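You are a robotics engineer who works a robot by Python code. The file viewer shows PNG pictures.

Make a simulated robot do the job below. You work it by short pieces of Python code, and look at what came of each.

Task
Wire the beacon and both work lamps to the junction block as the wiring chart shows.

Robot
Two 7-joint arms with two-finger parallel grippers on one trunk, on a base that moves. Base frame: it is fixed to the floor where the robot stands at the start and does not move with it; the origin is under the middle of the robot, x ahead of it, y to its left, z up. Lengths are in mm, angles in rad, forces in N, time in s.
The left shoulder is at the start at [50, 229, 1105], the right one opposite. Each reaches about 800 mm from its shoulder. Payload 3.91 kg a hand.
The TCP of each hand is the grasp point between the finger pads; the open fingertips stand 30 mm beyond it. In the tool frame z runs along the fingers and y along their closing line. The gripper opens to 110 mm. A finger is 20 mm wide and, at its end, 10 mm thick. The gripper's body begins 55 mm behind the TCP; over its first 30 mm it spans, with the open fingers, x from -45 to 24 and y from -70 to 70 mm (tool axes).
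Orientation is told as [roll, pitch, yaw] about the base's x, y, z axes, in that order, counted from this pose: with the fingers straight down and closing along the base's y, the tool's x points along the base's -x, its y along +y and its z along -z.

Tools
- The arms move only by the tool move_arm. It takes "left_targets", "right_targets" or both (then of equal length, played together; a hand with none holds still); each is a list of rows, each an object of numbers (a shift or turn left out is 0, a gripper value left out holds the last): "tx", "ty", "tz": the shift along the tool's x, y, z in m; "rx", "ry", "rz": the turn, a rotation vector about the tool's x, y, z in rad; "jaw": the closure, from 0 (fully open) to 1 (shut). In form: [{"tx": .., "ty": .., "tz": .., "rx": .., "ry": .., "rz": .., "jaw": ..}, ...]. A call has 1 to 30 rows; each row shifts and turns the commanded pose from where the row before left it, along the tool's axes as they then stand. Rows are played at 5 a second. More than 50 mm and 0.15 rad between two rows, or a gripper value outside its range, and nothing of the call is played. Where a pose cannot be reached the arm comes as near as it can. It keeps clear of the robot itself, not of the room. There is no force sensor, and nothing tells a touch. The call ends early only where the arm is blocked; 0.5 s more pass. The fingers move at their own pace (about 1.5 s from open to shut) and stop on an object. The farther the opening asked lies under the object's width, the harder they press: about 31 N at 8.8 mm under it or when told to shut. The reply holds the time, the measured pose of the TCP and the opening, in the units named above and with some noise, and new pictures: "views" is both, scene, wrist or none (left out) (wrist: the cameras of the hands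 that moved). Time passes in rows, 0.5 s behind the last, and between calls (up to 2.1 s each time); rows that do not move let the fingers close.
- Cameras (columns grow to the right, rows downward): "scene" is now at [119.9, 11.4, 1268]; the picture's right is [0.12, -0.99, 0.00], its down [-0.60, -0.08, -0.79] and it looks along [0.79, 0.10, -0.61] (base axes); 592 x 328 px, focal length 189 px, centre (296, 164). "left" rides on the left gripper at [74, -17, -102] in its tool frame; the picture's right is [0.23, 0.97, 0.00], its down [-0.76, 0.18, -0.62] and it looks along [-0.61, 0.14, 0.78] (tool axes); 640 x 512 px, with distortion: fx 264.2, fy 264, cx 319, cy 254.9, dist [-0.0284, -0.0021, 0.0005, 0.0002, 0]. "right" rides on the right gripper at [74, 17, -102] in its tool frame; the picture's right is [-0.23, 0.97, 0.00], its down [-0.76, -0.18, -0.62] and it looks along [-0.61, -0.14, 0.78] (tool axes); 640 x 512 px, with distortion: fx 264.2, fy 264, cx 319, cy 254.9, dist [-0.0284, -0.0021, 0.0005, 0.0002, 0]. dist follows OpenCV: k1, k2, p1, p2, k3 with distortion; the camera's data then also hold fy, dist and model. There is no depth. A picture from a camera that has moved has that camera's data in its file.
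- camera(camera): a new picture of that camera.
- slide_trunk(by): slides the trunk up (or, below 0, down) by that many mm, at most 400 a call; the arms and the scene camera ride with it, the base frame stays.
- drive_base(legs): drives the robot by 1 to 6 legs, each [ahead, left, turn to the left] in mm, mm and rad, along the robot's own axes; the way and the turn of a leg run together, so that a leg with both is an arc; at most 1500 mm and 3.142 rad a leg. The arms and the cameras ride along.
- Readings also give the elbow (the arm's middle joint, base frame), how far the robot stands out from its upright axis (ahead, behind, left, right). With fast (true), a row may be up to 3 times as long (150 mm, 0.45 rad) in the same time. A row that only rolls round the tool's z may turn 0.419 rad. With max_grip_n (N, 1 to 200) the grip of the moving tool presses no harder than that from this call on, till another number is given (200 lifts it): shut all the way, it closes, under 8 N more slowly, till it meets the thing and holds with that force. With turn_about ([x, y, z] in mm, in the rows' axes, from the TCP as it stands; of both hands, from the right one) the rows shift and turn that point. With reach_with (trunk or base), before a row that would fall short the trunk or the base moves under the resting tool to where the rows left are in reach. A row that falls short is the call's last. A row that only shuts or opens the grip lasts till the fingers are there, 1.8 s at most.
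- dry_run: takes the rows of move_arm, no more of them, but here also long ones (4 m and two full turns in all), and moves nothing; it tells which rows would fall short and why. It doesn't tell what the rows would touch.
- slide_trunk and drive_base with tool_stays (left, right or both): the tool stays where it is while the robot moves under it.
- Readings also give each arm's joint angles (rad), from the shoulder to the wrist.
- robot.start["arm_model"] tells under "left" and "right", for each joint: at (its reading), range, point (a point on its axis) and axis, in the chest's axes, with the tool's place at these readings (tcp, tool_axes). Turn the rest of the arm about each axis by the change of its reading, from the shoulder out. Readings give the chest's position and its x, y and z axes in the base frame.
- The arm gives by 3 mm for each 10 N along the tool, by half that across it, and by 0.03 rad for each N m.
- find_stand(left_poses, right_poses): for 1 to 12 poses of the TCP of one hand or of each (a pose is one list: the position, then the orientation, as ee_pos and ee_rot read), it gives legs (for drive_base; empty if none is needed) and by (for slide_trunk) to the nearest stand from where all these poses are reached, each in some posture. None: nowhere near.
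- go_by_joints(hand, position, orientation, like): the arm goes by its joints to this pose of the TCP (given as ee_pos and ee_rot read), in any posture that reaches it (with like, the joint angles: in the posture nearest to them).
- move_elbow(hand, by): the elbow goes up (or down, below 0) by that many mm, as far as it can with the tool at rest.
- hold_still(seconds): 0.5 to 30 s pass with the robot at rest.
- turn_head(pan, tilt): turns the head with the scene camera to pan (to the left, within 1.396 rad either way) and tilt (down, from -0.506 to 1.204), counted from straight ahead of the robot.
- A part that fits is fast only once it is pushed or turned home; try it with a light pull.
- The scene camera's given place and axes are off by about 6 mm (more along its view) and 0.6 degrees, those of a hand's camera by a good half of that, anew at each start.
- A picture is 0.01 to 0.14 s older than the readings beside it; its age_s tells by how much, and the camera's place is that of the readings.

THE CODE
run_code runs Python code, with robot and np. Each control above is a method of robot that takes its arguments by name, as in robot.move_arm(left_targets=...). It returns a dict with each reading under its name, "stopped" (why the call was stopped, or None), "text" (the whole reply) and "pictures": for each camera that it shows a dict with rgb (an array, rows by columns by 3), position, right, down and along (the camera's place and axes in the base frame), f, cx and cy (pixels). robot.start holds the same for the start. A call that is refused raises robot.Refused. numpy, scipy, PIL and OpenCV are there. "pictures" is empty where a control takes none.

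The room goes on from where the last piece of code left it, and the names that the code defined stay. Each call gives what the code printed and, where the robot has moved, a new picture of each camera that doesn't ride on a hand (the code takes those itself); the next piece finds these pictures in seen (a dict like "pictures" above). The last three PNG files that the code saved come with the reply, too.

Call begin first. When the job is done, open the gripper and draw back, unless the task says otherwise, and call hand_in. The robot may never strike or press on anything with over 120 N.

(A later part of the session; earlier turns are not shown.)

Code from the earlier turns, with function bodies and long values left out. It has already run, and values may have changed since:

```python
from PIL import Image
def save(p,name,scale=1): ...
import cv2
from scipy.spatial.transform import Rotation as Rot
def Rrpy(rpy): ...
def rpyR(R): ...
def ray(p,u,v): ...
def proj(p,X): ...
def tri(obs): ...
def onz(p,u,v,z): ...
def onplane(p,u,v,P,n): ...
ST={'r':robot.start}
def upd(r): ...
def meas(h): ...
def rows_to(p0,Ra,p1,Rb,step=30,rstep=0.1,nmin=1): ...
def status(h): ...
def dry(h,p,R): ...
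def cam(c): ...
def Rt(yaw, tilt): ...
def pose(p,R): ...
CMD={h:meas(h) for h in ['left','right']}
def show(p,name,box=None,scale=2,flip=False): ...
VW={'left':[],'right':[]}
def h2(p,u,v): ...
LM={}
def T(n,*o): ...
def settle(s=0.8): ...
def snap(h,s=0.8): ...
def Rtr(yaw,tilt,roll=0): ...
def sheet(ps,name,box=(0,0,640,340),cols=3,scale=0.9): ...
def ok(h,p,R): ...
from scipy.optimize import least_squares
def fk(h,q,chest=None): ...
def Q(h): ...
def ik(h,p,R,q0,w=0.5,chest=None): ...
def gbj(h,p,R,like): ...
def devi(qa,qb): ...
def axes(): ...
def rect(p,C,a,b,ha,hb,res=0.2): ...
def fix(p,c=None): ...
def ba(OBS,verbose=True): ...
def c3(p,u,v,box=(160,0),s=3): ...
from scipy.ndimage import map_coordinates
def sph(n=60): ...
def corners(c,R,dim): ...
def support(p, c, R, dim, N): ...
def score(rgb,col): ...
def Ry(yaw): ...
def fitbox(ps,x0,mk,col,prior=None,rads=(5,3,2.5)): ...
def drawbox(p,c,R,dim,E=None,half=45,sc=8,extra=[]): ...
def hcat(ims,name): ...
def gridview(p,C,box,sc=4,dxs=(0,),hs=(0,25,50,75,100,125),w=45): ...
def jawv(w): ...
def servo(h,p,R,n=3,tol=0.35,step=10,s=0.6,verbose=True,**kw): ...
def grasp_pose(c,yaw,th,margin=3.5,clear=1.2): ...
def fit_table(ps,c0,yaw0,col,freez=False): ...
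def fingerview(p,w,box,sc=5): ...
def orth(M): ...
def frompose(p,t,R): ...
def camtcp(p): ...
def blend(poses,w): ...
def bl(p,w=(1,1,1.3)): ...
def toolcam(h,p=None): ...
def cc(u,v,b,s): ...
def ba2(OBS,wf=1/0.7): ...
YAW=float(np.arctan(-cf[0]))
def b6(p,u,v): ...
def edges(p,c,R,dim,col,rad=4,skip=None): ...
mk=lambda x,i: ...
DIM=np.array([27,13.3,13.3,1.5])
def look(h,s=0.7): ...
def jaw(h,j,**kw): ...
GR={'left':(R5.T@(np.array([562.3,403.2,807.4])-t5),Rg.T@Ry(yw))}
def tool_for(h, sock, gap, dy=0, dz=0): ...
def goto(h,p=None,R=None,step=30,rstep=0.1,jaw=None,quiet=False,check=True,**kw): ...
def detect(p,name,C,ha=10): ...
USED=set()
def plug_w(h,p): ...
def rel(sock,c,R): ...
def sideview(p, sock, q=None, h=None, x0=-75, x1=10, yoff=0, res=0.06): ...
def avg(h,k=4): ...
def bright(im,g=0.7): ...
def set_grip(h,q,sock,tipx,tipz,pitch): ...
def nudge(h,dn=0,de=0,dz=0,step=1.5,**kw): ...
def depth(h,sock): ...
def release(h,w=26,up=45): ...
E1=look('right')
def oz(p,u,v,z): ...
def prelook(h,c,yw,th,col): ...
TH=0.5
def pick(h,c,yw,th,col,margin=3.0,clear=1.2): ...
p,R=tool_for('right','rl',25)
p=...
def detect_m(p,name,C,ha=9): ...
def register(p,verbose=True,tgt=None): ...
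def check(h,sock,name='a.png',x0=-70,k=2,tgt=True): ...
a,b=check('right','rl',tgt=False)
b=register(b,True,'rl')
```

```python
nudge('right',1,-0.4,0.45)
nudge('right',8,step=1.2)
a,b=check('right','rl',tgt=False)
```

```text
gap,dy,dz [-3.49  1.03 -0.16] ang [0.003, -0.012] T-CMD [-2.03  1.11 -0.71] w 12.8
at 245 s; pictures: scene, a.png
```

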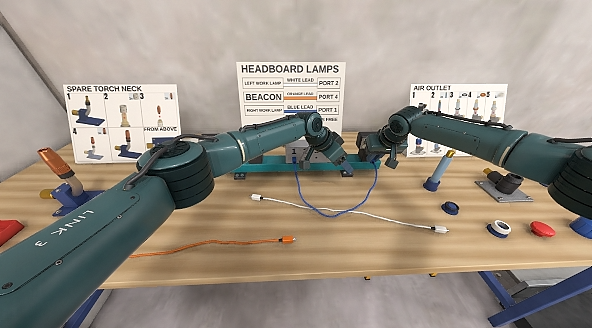

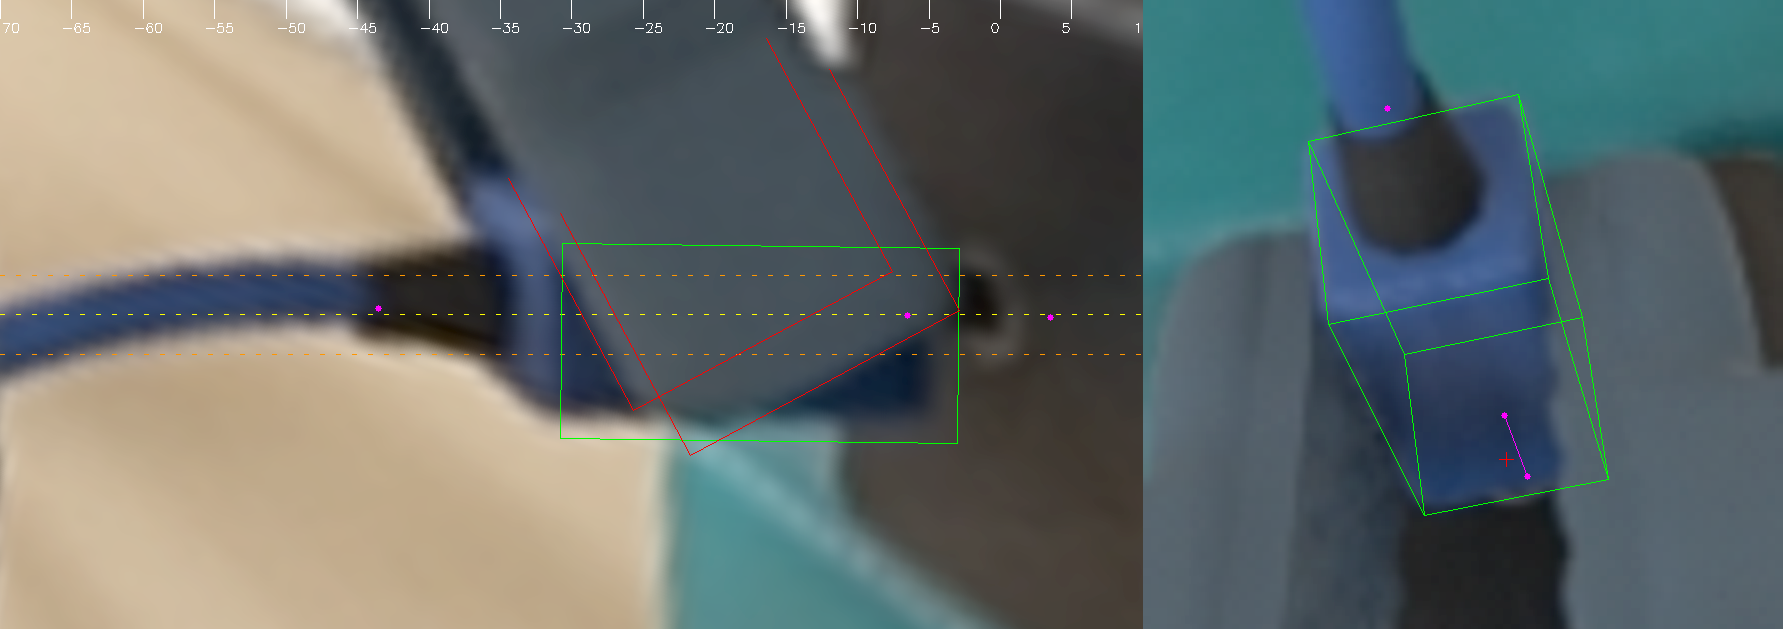

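```python
nudge('right',6,step=1);g,lag,a=depth('right','rl')
nudge('right',3,step=1);g,lag,a=depth('right','rl')
nudge('right',2.5,step=1)
a,b=check('right','rl',tgt=False)
```

```text
gap,dy,dz [-6.32  1.14 -0.28] lag 4.96 w 12.8
gap,dy,dz [-9.93  0.79 -0.17] lag 4.38 w 12.8
gap,dy,dz [-13.28  -0.12   0.45] ang [0.002, -0.019] T-CMD [-3.5  -0.09  0.16] w 12.8
at 252 s; pictures: scene, a.png
```

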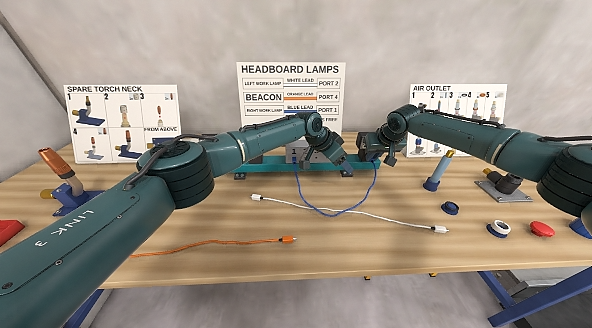

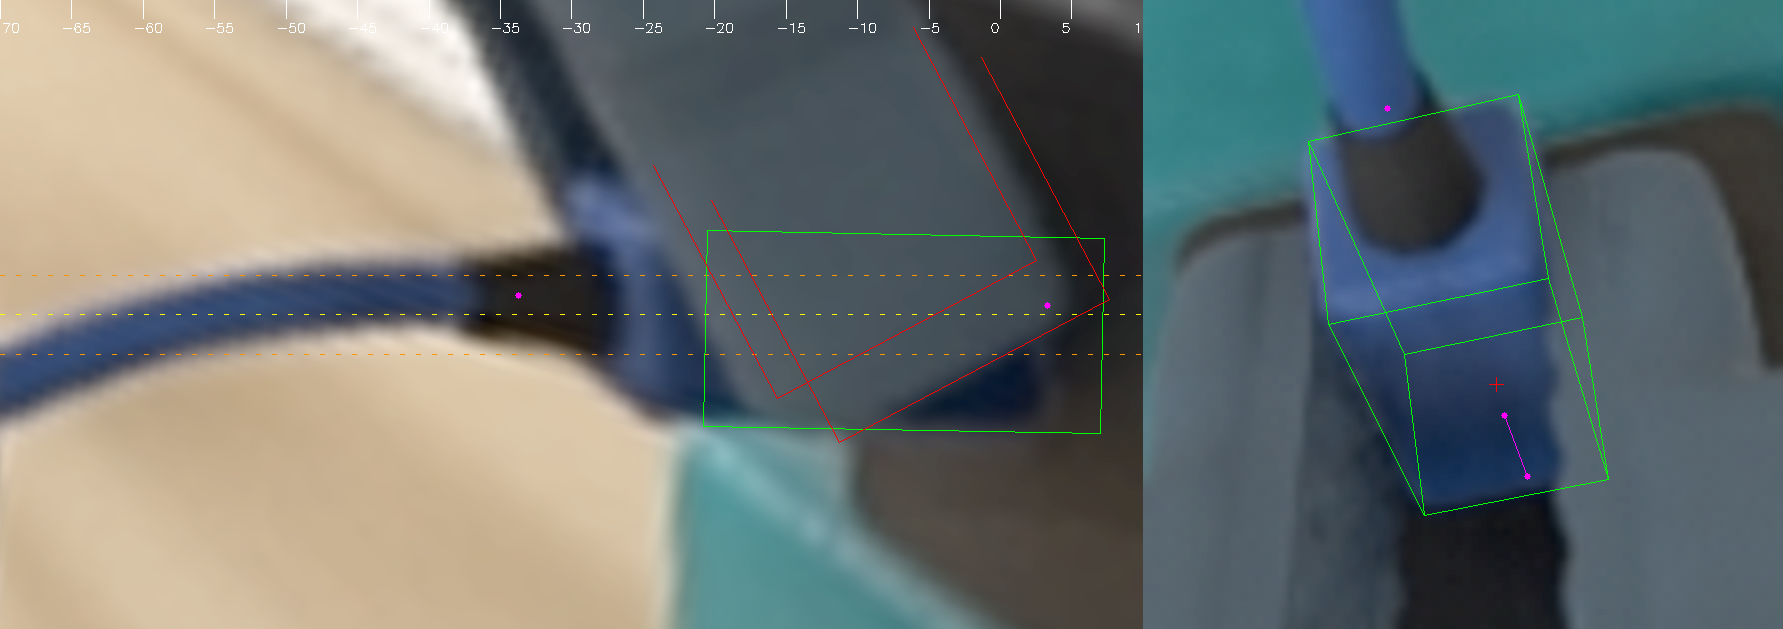

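```python
def boot(ref,sock,col,lo=-50,hi=-30,zc=0.7):
    settle(0.7);p=dict(ref);p['rgb']=cam(ref['h'])['rgb']
    n,e,z=axes();xs=np.arange(lo,hi,0.1)
    v=0
    for zz in (zc-.8,zc,zc+.8):
        uv=proj(p,LM[sock]+np.outer(xs,n)+zz*z)
        S=score(p['rgb'],col);v=v+map_coordinates(S,[uv[:,1],uv[:,0]],order=3)
    g=v[:-14]-v[14:];k=g.argmax();w=np.clip(g-0.6*g[k],0,None)*(np.abs(np.arange(len(g))-k)<15)
    return round(float((w*xs[7:-7]).sum()/w.sum()),2)
def bt(h,ref,sock,col):
    x=boot(ref,sock,col);n,e,z=axes();print('boot end',x,'reading lag',round(float((CMD[h][0]-meas(h)[0])@n),1),'w',ST['r'][h+'_gripper_width']);return x
bt('right',b,'rl','blue')
nudge('right',1.0,step=1);bt('right',b,'rl','blue')
nudge('right',-7.3,step=1.5);bt('right',b,'rl','blue')
nudge('right',-2.2,step=1);bt('right',b,'rl','blue')
nudge('right',2.2,step=1);bt('right',b,'rl','blue')
```

```text
boot end -36.85 reading lag 6.1 w 12.8
boot end -36.69 reading lag 7.1 w 12.8
boot end -37.3 reading lag 0.1 w 12.8
boot end -37.69 reading lag -1.8 w 12.8
boot end -37.67 reading lag 0.2 w 12.8
at 258 s; pictures: scene
```

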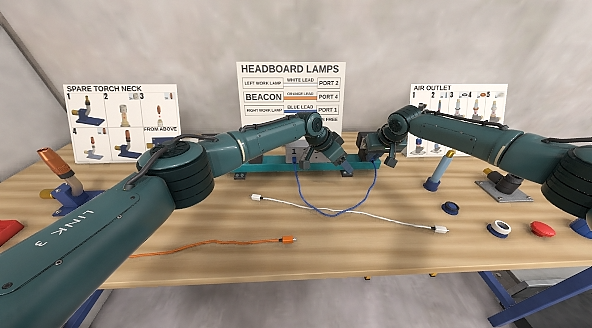

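```python
def bt(h,sock,col):
    o='right' if h=='left' else 'left'
    b=register(look(o),False);x=boot(b,sock,col);n,e,z=axes()
    print('boot end',x,'reading lag',round(float((CMD[h][0]-meas(h)[0])@n),1),'w',ST['r'][h+'_gripper_width']);return x,b
bt('right','rl','blue')
nudge('right',6.5,step=1.3);bt('right','rl','blue')
nudge('right',-6.3,step=1.5);bt('right','rl','blue')
release('right');USED.add('rl')
x,b=bt('right','rl','blue')
a=look('right')
Image.fromarray(bright(sideview(b,'rl',x0=-70))).save('a.png');show(a,'b.png')
```

```text
boot end -37.09 reading lag 0.2 w 12.8
boot end -36.93 reading lag 6.3 w 12.8
boot end -36.85 reading lag 0.4 w 12.8
right t 265.3 pos [786.2 -26.2 901.7] rpy [-0.004, -0.496, 0.043] w 25.8 err [ 0.41 -0.61  0.1 ] mrad [-4.  4. -5.] stop None
right t 267.5 pos [756.3 -26.7 941.3] rpy [-0.004, -0.496, 0.043] w 25.8 err [0.05 0.26 0.21] mrad [-4.  4. -5.] stop None
boot end -36.9 reading lag -0.4 w 25.8
at 270 s; pictures: scene, a.png, b.png
```

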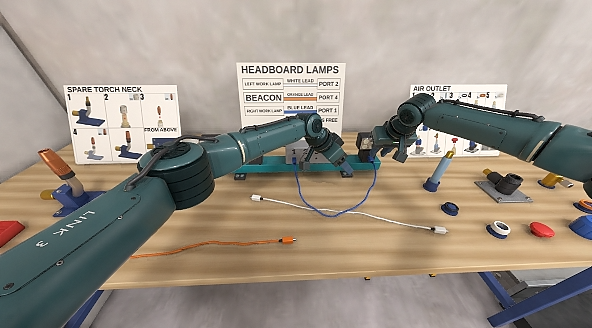

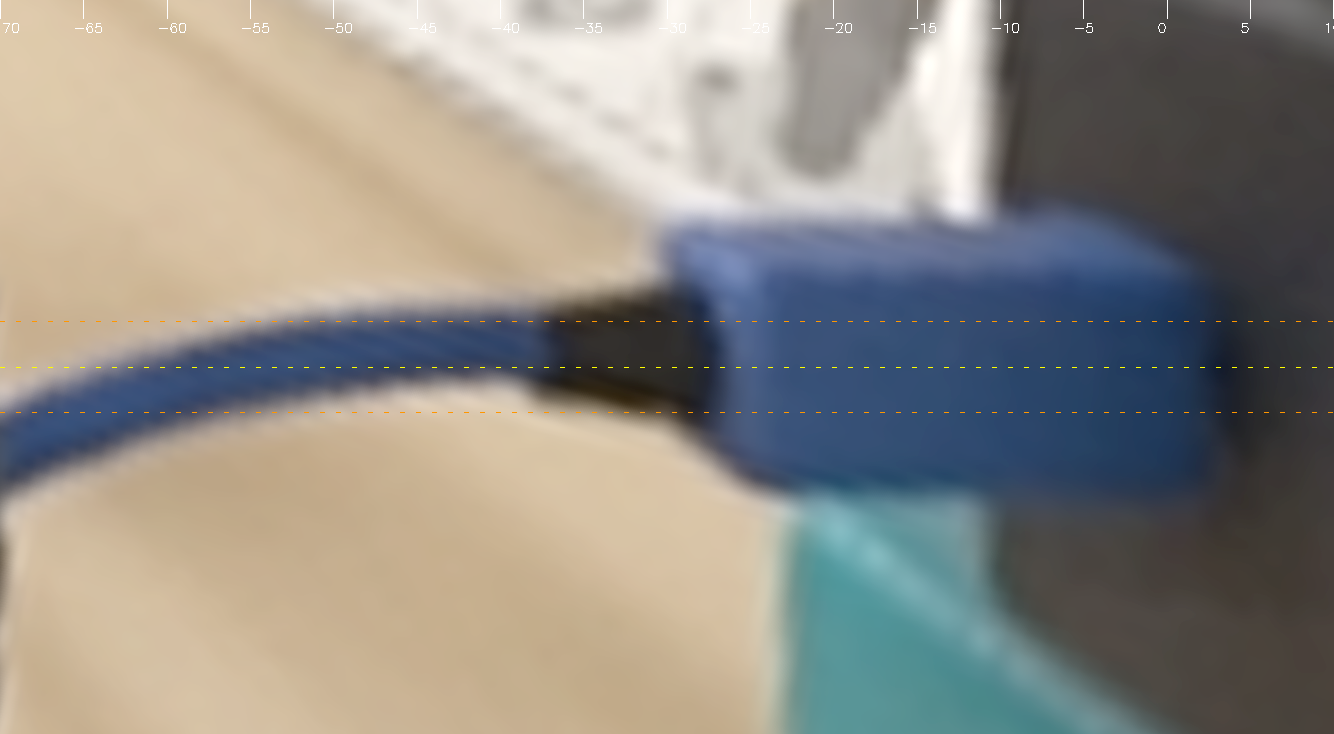

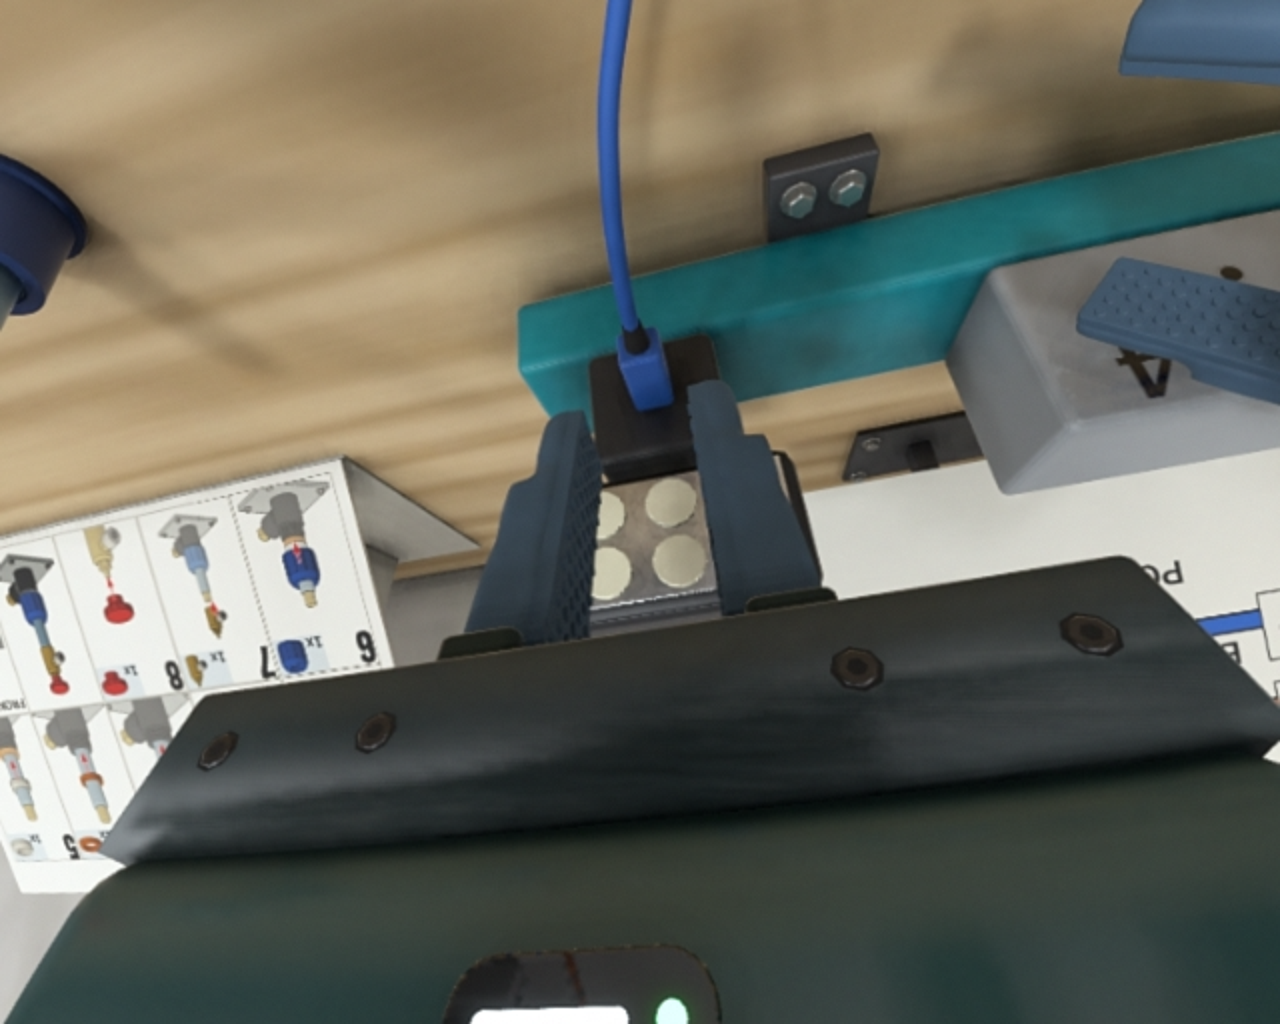

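```python
goto('left',[700,150,980],Rt(-1.1,0.7))
goto('left',[620,420,1060],Rt(-1.0,0.5))
goto('right',[660,-50,980],Rt(-0.3,0.3))
c=np.array([556.4,-157.7,807.3]);yw=np.arctan2(-180.12+135.36,552.22-560.66)
c,yw,ims=fit_table([E1],c,yw,'white')
goto('right',[580,-110,930],Rt(-1.1,0.2))
goto('right',[560,-140,900],Rt(yw,0.2));print(Q('right'))
TH=0.45
c,yw=prelook('right',c,yw,TH,'white');print(Q('right'))
```

```text
left t 270.7 pos [700.4 151.5 980.4] rpy [0.003, -0.697, -1.101] w 70.5 err [0.4 1.5 0.4] mrad [ 4. -1.  1.] stop None
left t 273.2 pos [ 619.1  420.4 1060.1] rpy [0.001, -0.5, -1.004] w 70.5 err [-0.9  0.4  0.1] mrad [ 0. -1. -4.] stop None
right t 274.5 pos [660.9 -50.2 979.7] rpy [-0.001, -0.302, -0.304] w 25.8 err [ 0.9 -0.2 -0.3] mrad [-2. -2. -4.] stop None
plug [ 556.45 -158.41  807.3 ] -1.816 res 0.31 [55]
right t 276.9 pos [ 580.6 -109.6  930.9] rpy [-0.003, -0.203, -1.102] w 25.8 err [0.6 0.4 0.9] mrad [-4.  1. -3.] stop None
right t 278.9 pos [ 559.7 -140.5  899.7] rpy [-0.003, -0.203, -1.816] w 25.8 err [-0.3 -0.5 -0.3] mrad [-2.  4. -1.] stop None
[ 1.69  1.14 -1.79  1.72  1.47 -1.61  2.4 ]
right t 279.8 pos [ 555.3 -161.3  884.1] rpy [0.001, -0.096, -1.818] w 42.0 err [-0.43 -0.03  0.44] mrad [ 4. -2. -2.] stop None
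right t 282.0 pos [ 560.1 -146.5  859.7] rpy [-0.001, -0.451, -1.815] w 42.0 err [0.73 0.21 1.04] mrad [-1.  1.  0.] stop None
plug [ 555.08 -158.44  807.3 ] -1.793 res 0.17 [65]
plug [ 555.41 -158.16  807.79] -1.81 res 0.51 [64, 65]
[ 1.59  1.02 -1.87  1.68  1.28 -1.66  2.51]
at 283 s; pictures: scene, a.png, b.png
```

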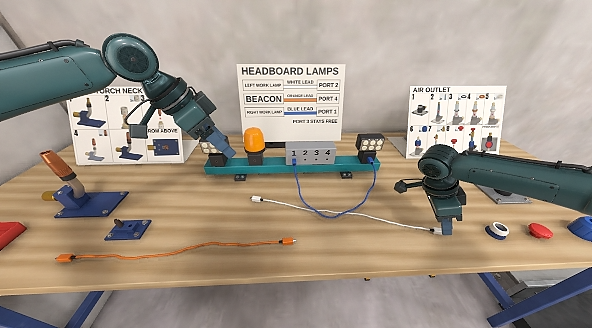

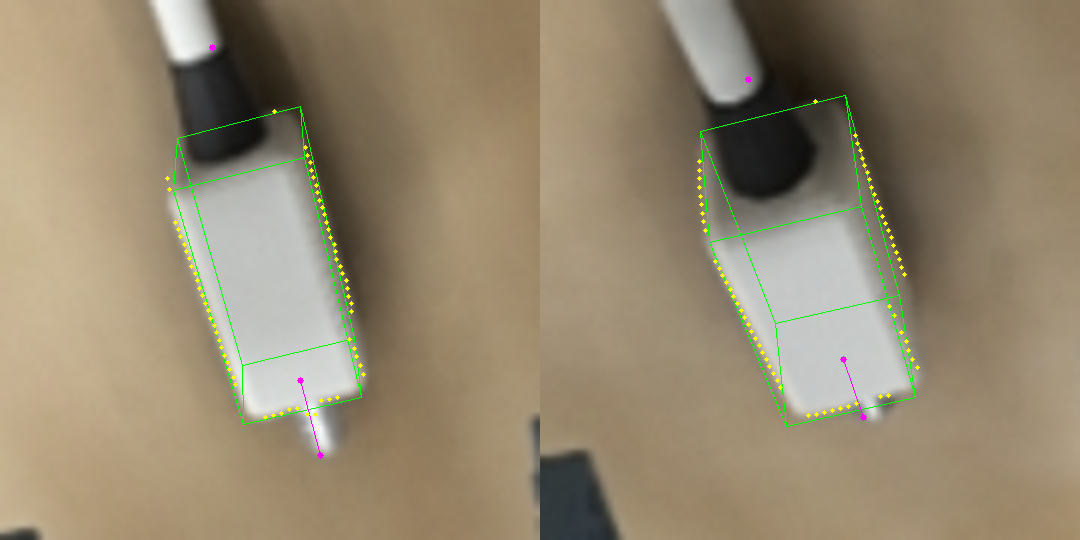

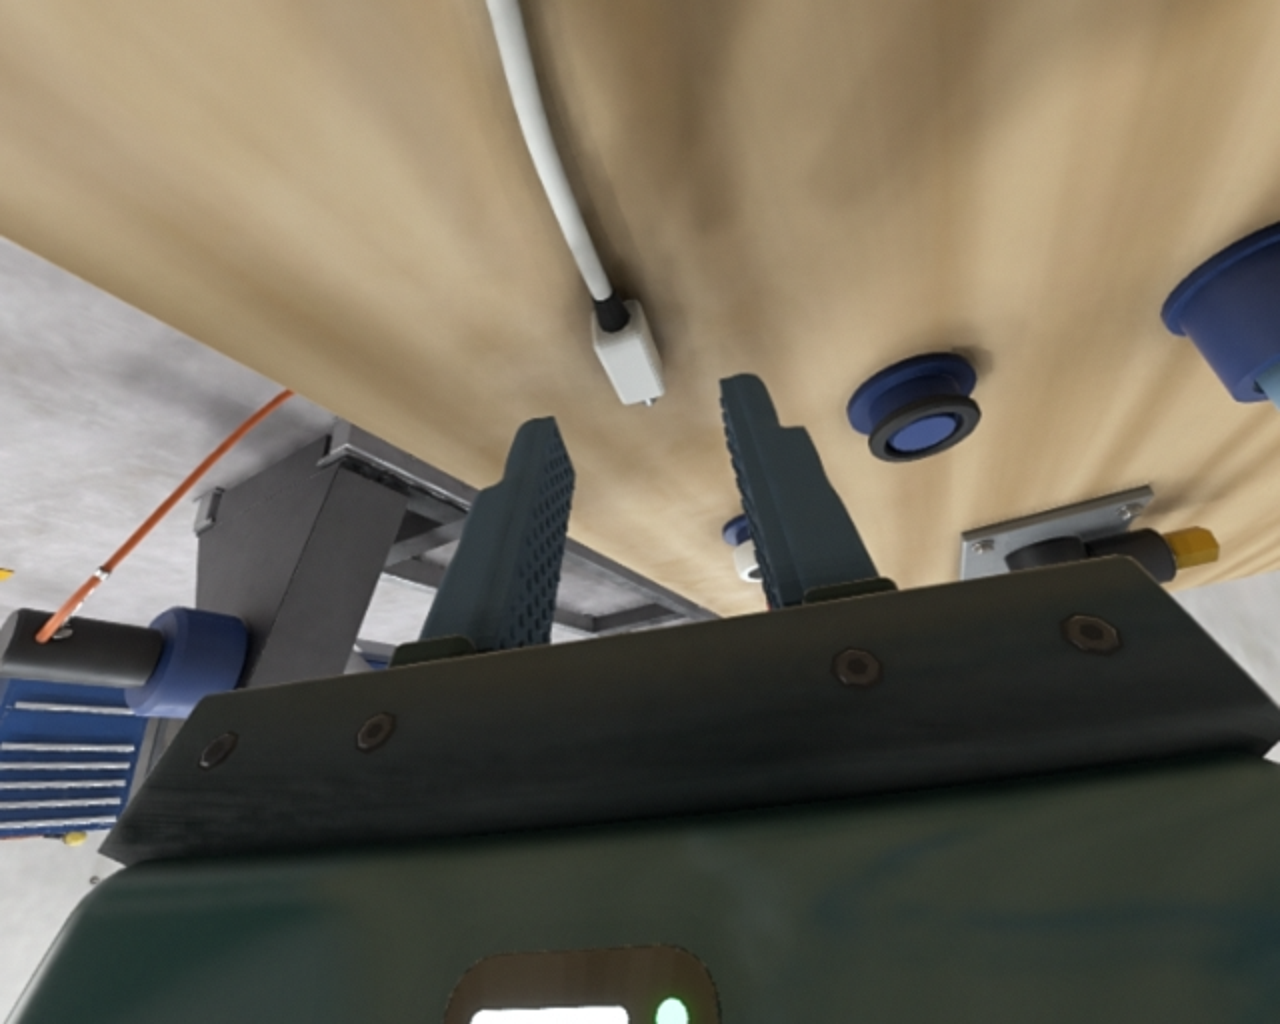

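```python
def score(rgb,col):
    a=rgb.astype(float);R_,G_,B_=a[...,0],a[...,1],a[...,2]
    if col=='blue': return B_-0.5*(R_+G_)
    if col=='orange': return 250*(R_-G_)/(R_+G_+10)
    if col=='white': return -300*(R_-B_)/(R_+B_+10)
    if col=='bright': return B_
a,b=[fix(bl(p)) for p in VW['right'][-2:]]
fit_table([a],c,-1.76,'white')
c,yw,ims=fit_table([a,b],c,-1.76,'white',True);hcat(ims,'a.png')
```

```text
plug [ 555.21 -158.67  807.3 ] -1.684 res 0.22 [61]
plug [ 555.93 -157.18  808.95] -1.755 res 0.34 [62, 69]
at 283 s; pictures: a.png
```

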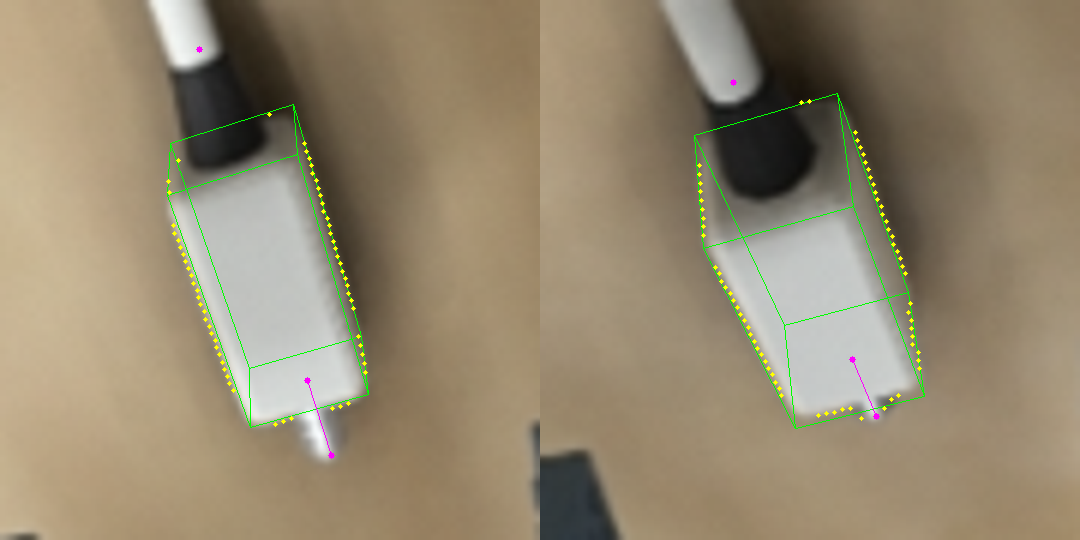

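```python
c=np.array([555.4,-158.3,807.4]);yw=-1.76
PK=pick('right',c,yw,TH,'white');print(GR['right'])
```

```text
right t 284.5 pos [ 557.2 -147.8  832.8] rpy [-0.008, -0.452, -1.758] w 42.0 err [-0.47 -1.34 -0.56] mrad [-1.  7. -1.] stop None
plug [ 555.11 -159.43  807.3 ] -1.776 res 0.48 [56]
rel to fit [-0.29 -1.13 -0.1 ]
right t 286.0 pos [ 557.4 -147.7  833.1] rpy [-0.006, -0.452, -1.758] w 20.0 err [-0.27 -1.24 -0.26] mrad [-1.  6. -1.] stop None
right t 286.6 pos [ 557.3 -147.7  833.1] rpy [-0.006, -0.452, -1.758] w 12.8 err [-0.37 -1.24 -0.26] mrad [-1.  6. -1.] stop None
right t 288.5 pos [ 560.2 -144.9  862.8] rpy [-0.005, -0.448, -1.757] w 12.8 err [ 1.97 -1.38 -0.56] mrad [3. 4. 1.] stop None
right t 289.2 pos [ 560.3 -144.9  862.7] rpy [-0.004, -0.451, -1.758] w 12.8 err [ 2.07 -1.38 -0.66] mrad [-0.  4.  0.] stop None
(array([ 0.17,  0.  , 28.84]), array([[-0.9 , -0.  , -0.43],
       [ 0.  ,  1.  ,  0.  ],
       [ 0.43, -0.  , -0.9 ]]))
at 289 s; pictures: scene, a.png
```

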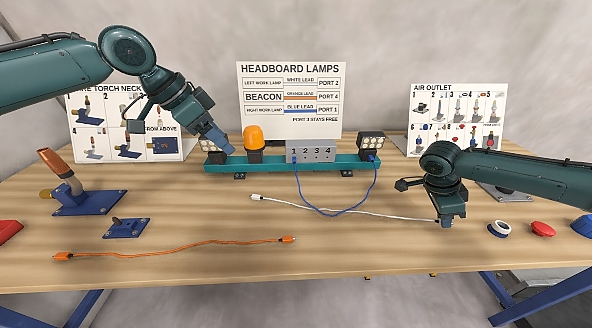

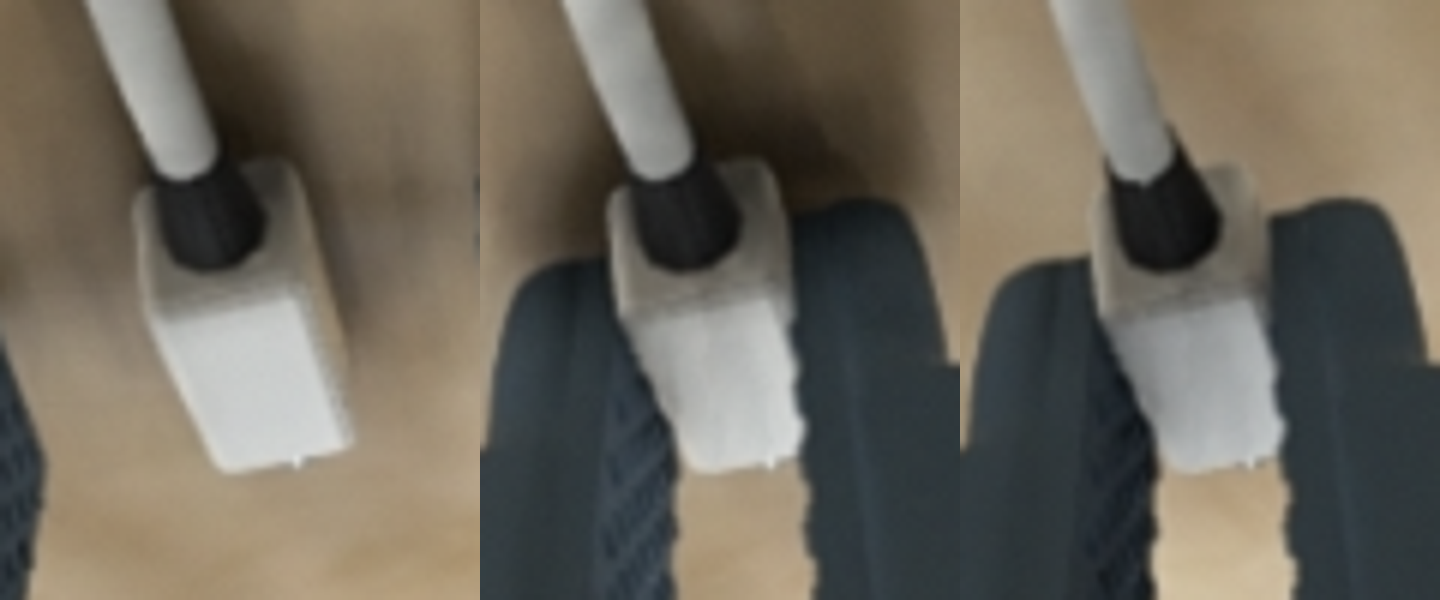

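```python
goto('right',[465,-125,865],Rt(-1.8,TH),step=12)
goto('right',[450,-60,900],Rt(-1.7,TH),step=12)
s=cam('scene');show(s,'a.png',(180,120,480,290),5)
a=look('left');show(a,'b.png')
```

```text
right t 291.2 pos [ 464.8 -123.8  865.2] rpy [0.001, -0.452, -1.798] w 12.8 err [-0.2  1.2  0.2] mrad [-2. -0.  2.] stop None
right t 293.0 pos [450.4 -59.8 899.6] rpy [0.002, -0.449, -1.7] w 12.8 err [ 0.4  0.2 -0.4] mrad [ 1. -2.  1.] stop None
at 294 s; pictures: scene, a.png, b.png
```

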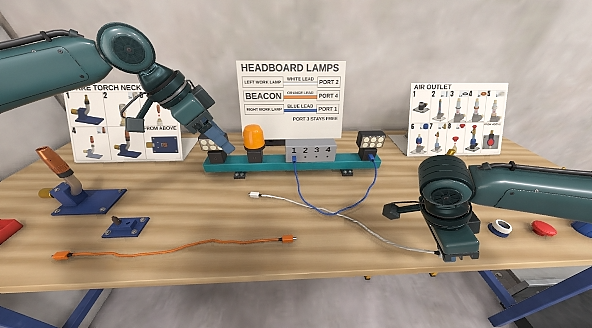

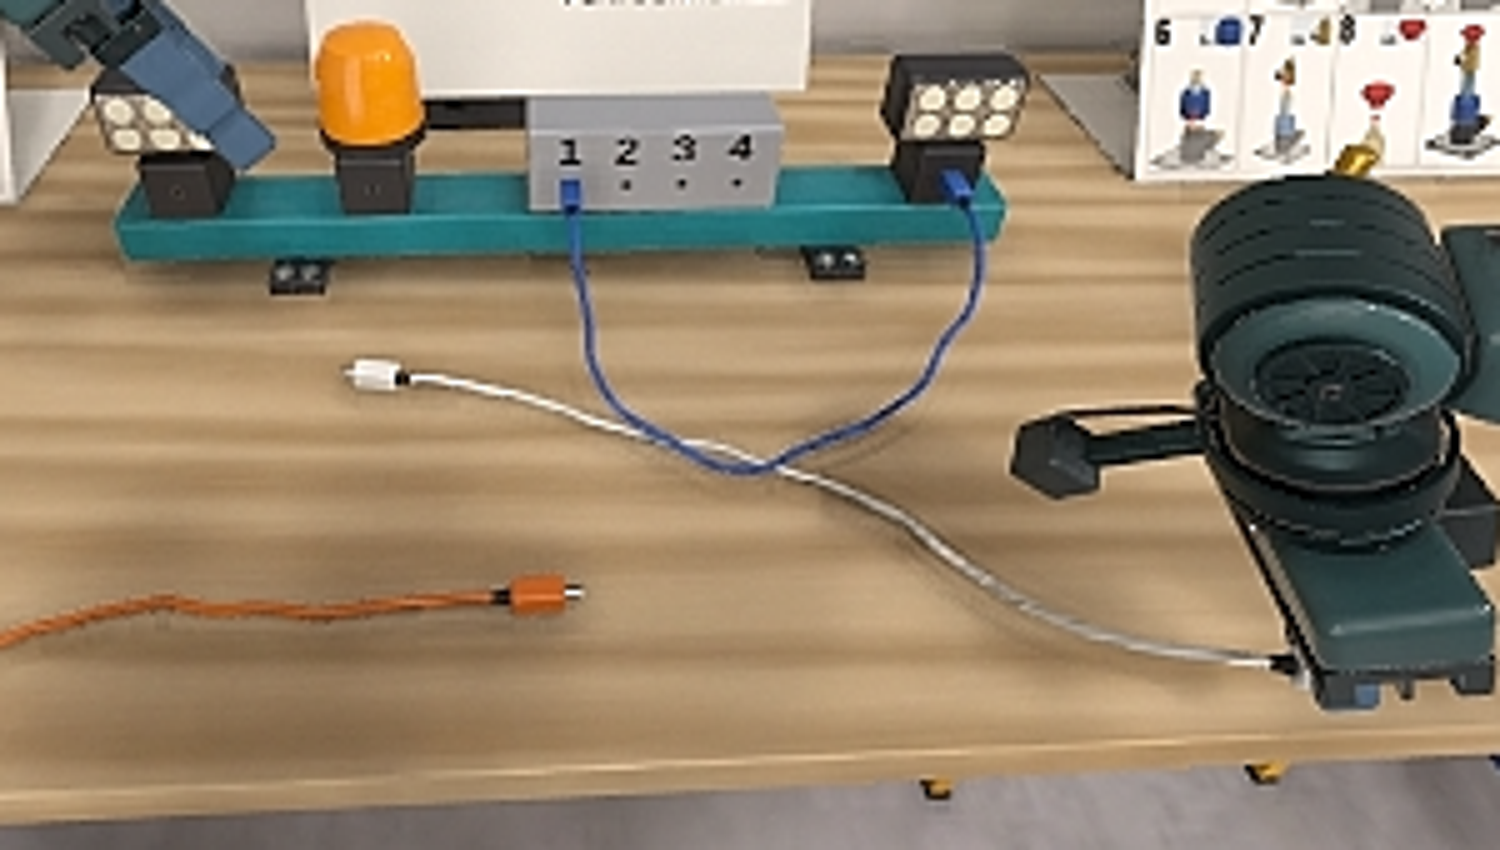

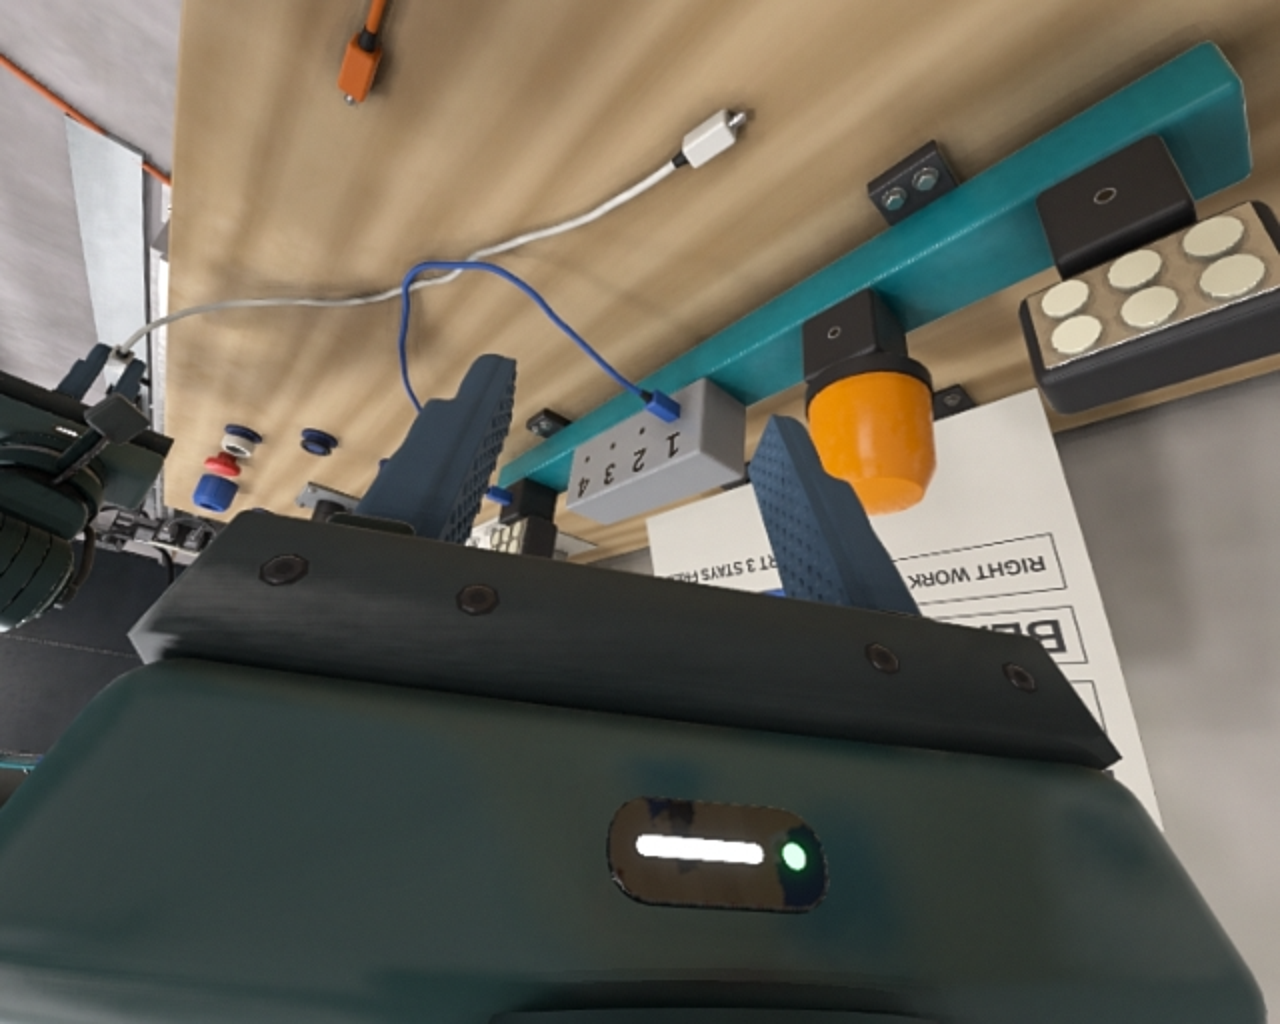

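```python
goto('right',[480,30,920],Rt(-1.0,TH),step=15)
s1=cam('scene')
goto('right',[560,130,920],Rt(-0.4,TH),step=15)
s2=cam('scene');a=look('left');show(a,'b.png')
sheet([s1,s2],'a.png',box=(200,120,480,310),cols=2,scale=3)
```

```text
right t 295.7 pos [479.3  29.3 920.4] rpy [-0.001, -0.45, -1.002] w 12.8 err [-0.7 -0.7  0.4] mrad [-0.  1. -2.] stop None
right t 298.1 pos [562.  128.9 919. ] rpy [0.0, -0.45, -0.398] w 12.8 err [ 2.  -1.1 -1. ] mrad [ 0. -0.  2.] stop None
at 299 s; pictures: scene, b.png, a.png
```

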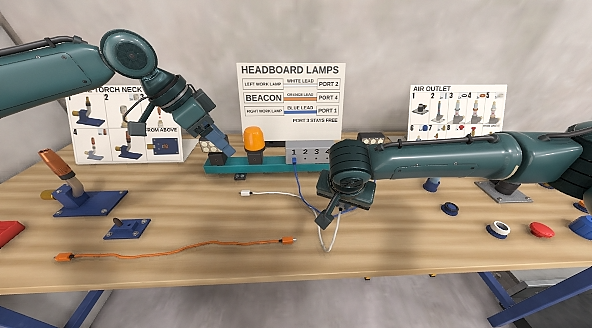

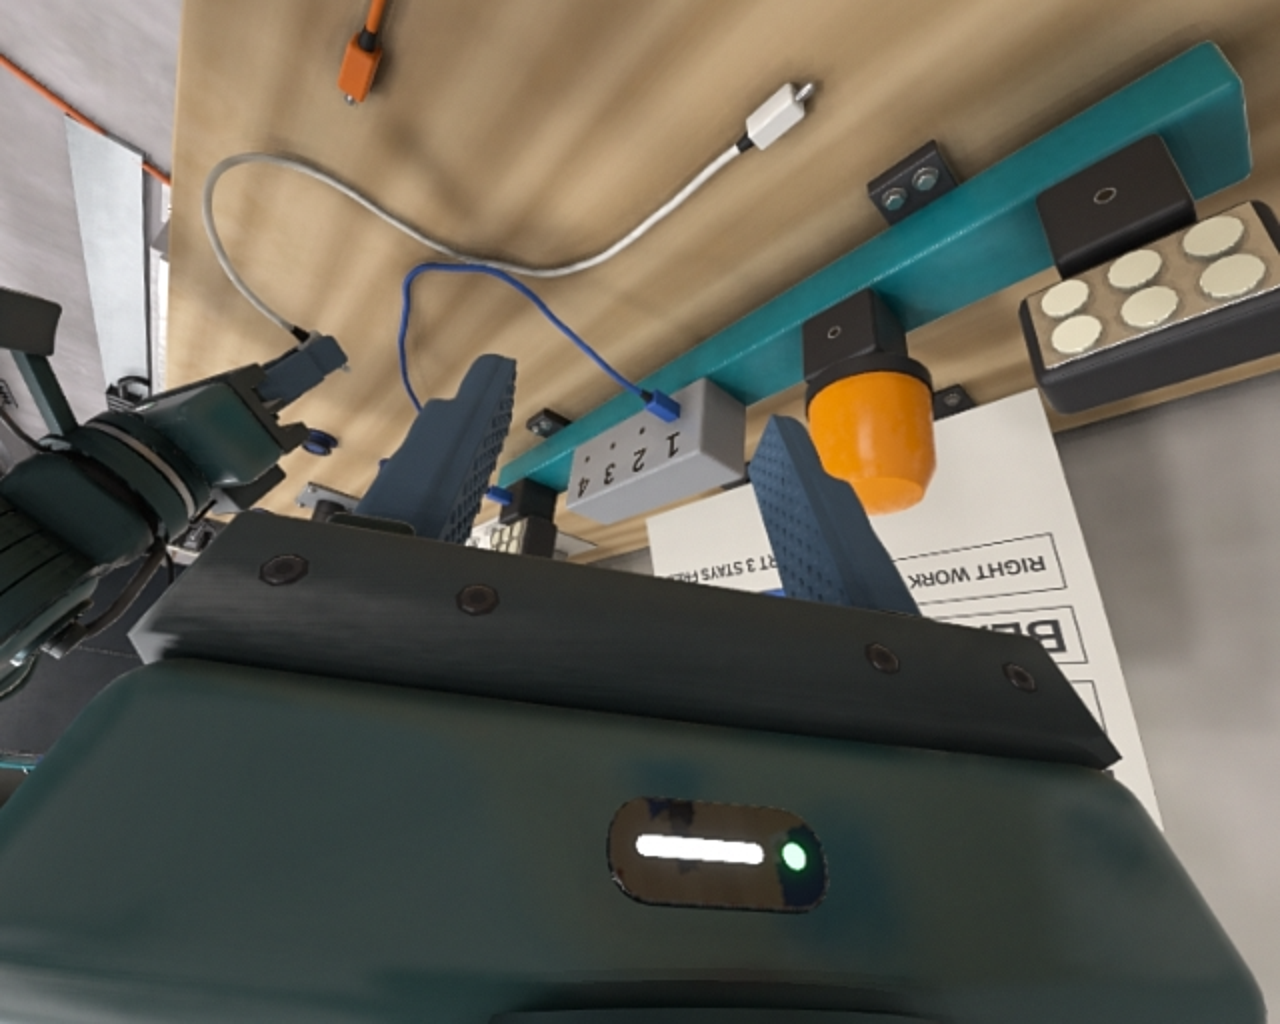

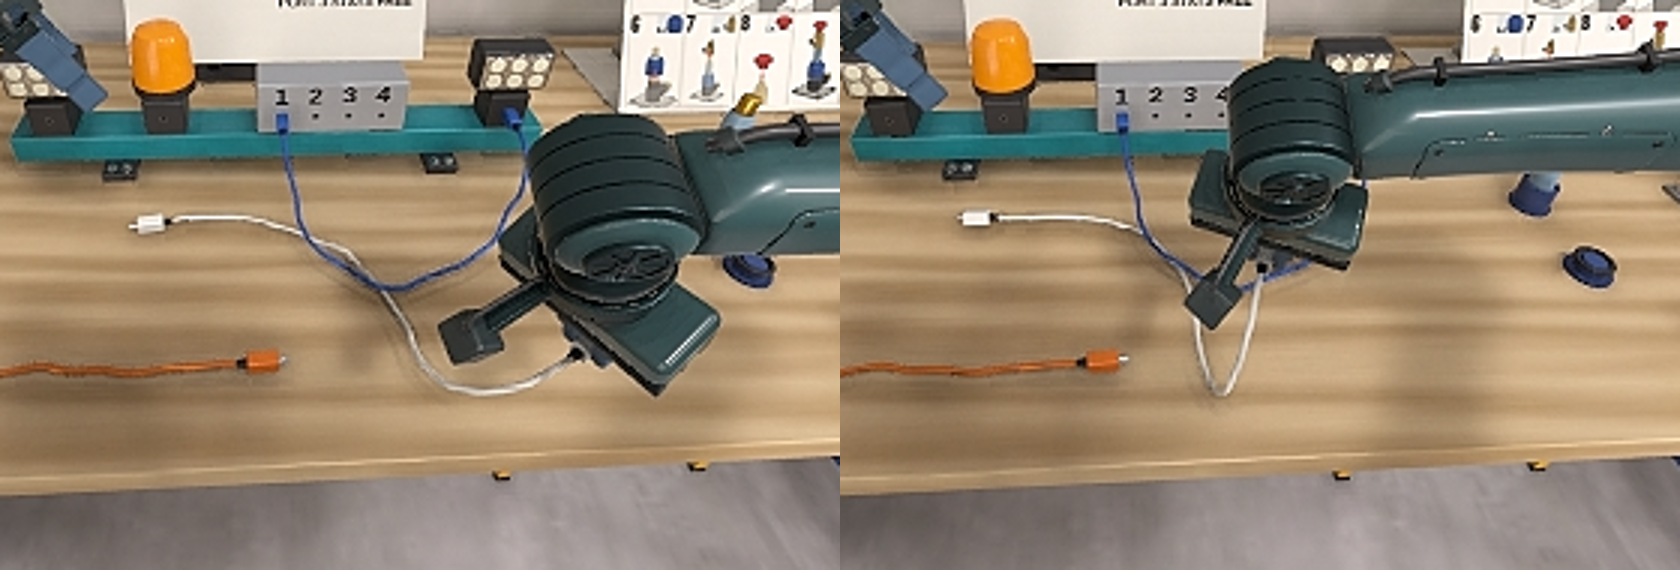

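```python
goto('right',[590,230,930],Rt(0.0,TH),step=15)
goto('right',[680,215,920],Rt(YAW,TH),step=15)
p,R=tool_for('right','p2',20);ok('right',*tool_for('right','p2',-18));goto('right',p,R,step=12)
s1=cam('scene');a=look('left');show(a,'b.png');print(Q('right'))
```

```text
right t 300.7 pos [590.4 230.3 929.4] rpy [0.0, -0.45, 0.007] w 12.8 err [ 0.4  0.3 -0.6] mrad [-0.  0.  7.] stop None
right t 302.7 pos [679.5 214.8 919.4] rpy [-0.002, -0.45, 0.043] w 12.8 err [-0.5 -0.2 -0.6] mrad [-2. -0. -4.] stop None
right t 304.3 pos [745.  207.  899.7] rpy [-0.002, -0.45, 0.043] w 12.8 err [ 0.23 -0.7  -0.91] mrad [-2. -0. -4.] stop None
[ 1.57  0.21 -1.68  1.15  1.24 -1.2   0.98]
at 305 s; pictures: scene, b.png
```

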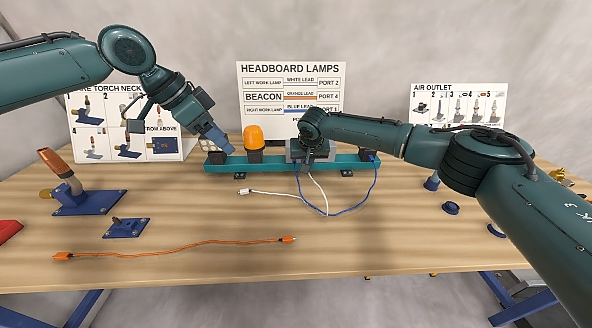

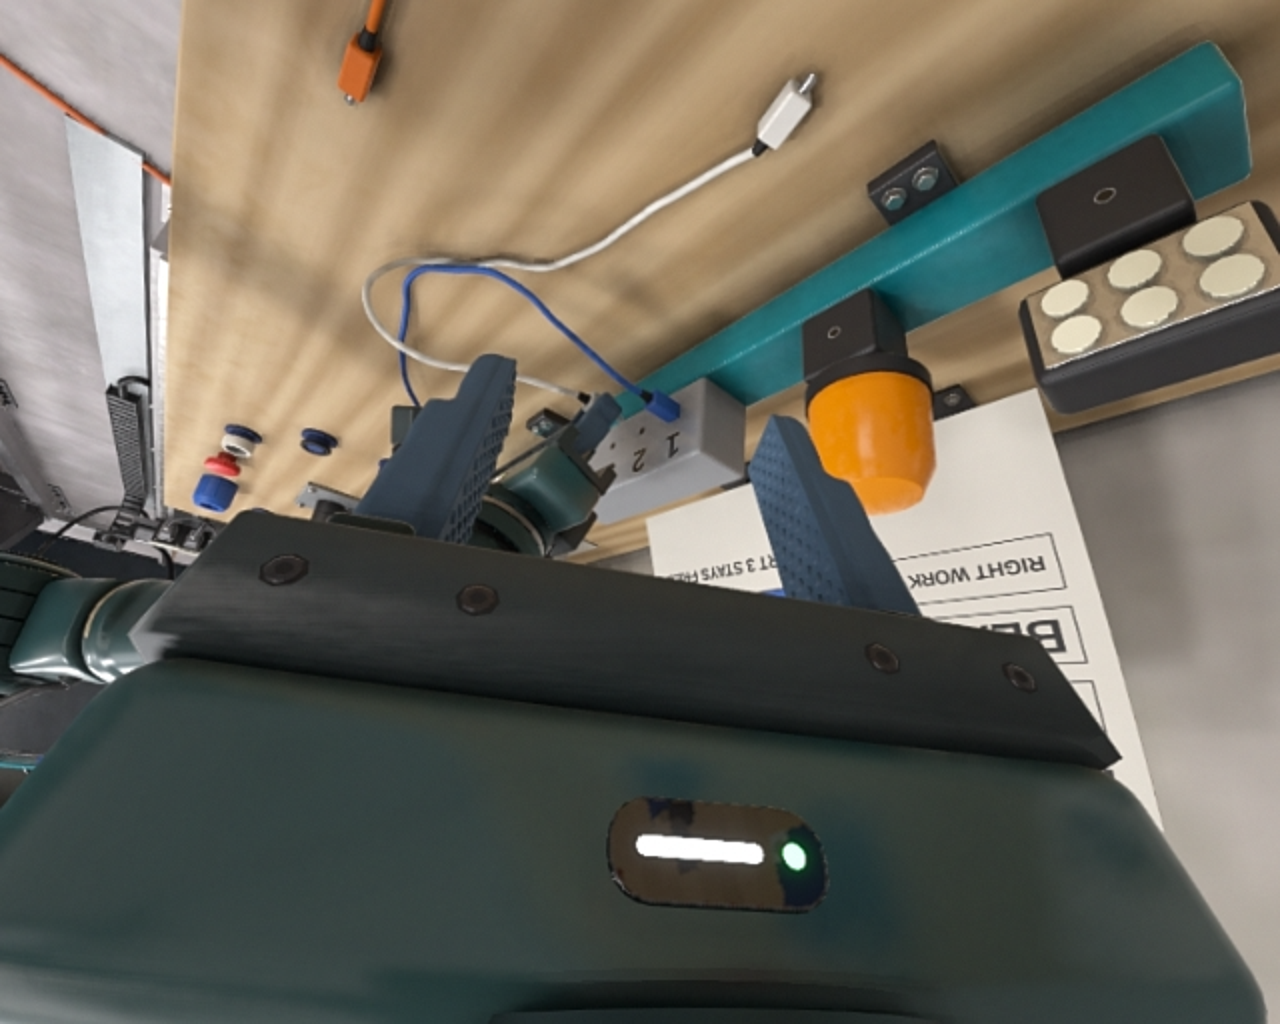

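```python
goto('left',[670,370,980],Rt(-1.25,0.7),jaw=jawv(95))
goto('left',[703,335,930],Rt(-1.25,0.7),step=15)
a,b=check('right','p2',x0=-75);show(b,'b.png')
```

```text
left t 306.2 pos [669.4 370.  979.6] rpy [-0.002, -0.7, -1.256] w 95.2 err [-0.6  0.  -0.4] mrad [-0.  1. -7.] stop None
left t 307.5 pos [703.6 334.6 930.1] rpy [-0.003, -0.699, -1.255] w 95.2 err [ 0.6 -0.4  0.1] mrad [ 0.  2. -7.] stop None
tgt score 0.99 [-0.02  0.4  -0.1 ]
reg right ['p4', 'be', 'p2'] [-0.29 -0.38  0.22 -1.64 -0.1  -0.32] res/sig [-1.2  0.3 -0.4 -0.6  0.5  0.2]
tgt score 0.99 [ 0.12 -2.5  -0.1 ]
reg left ['p3', 'be', 'p2'] [ 0.52  1.52 -0.03  1.65 -0.12 -0.04] res/sig [ 0.2 -0.7  0.8  0.4 -0.3 -0.2]
gap,dy,dz [20.1  -0.57 -0.11] ang [-0.003, -0.0] T-CMD [-0.07 -0.4  -0.1 ] w 12.8
at 310 s; pictures: scene, a.png, dbg.png, b.png
```

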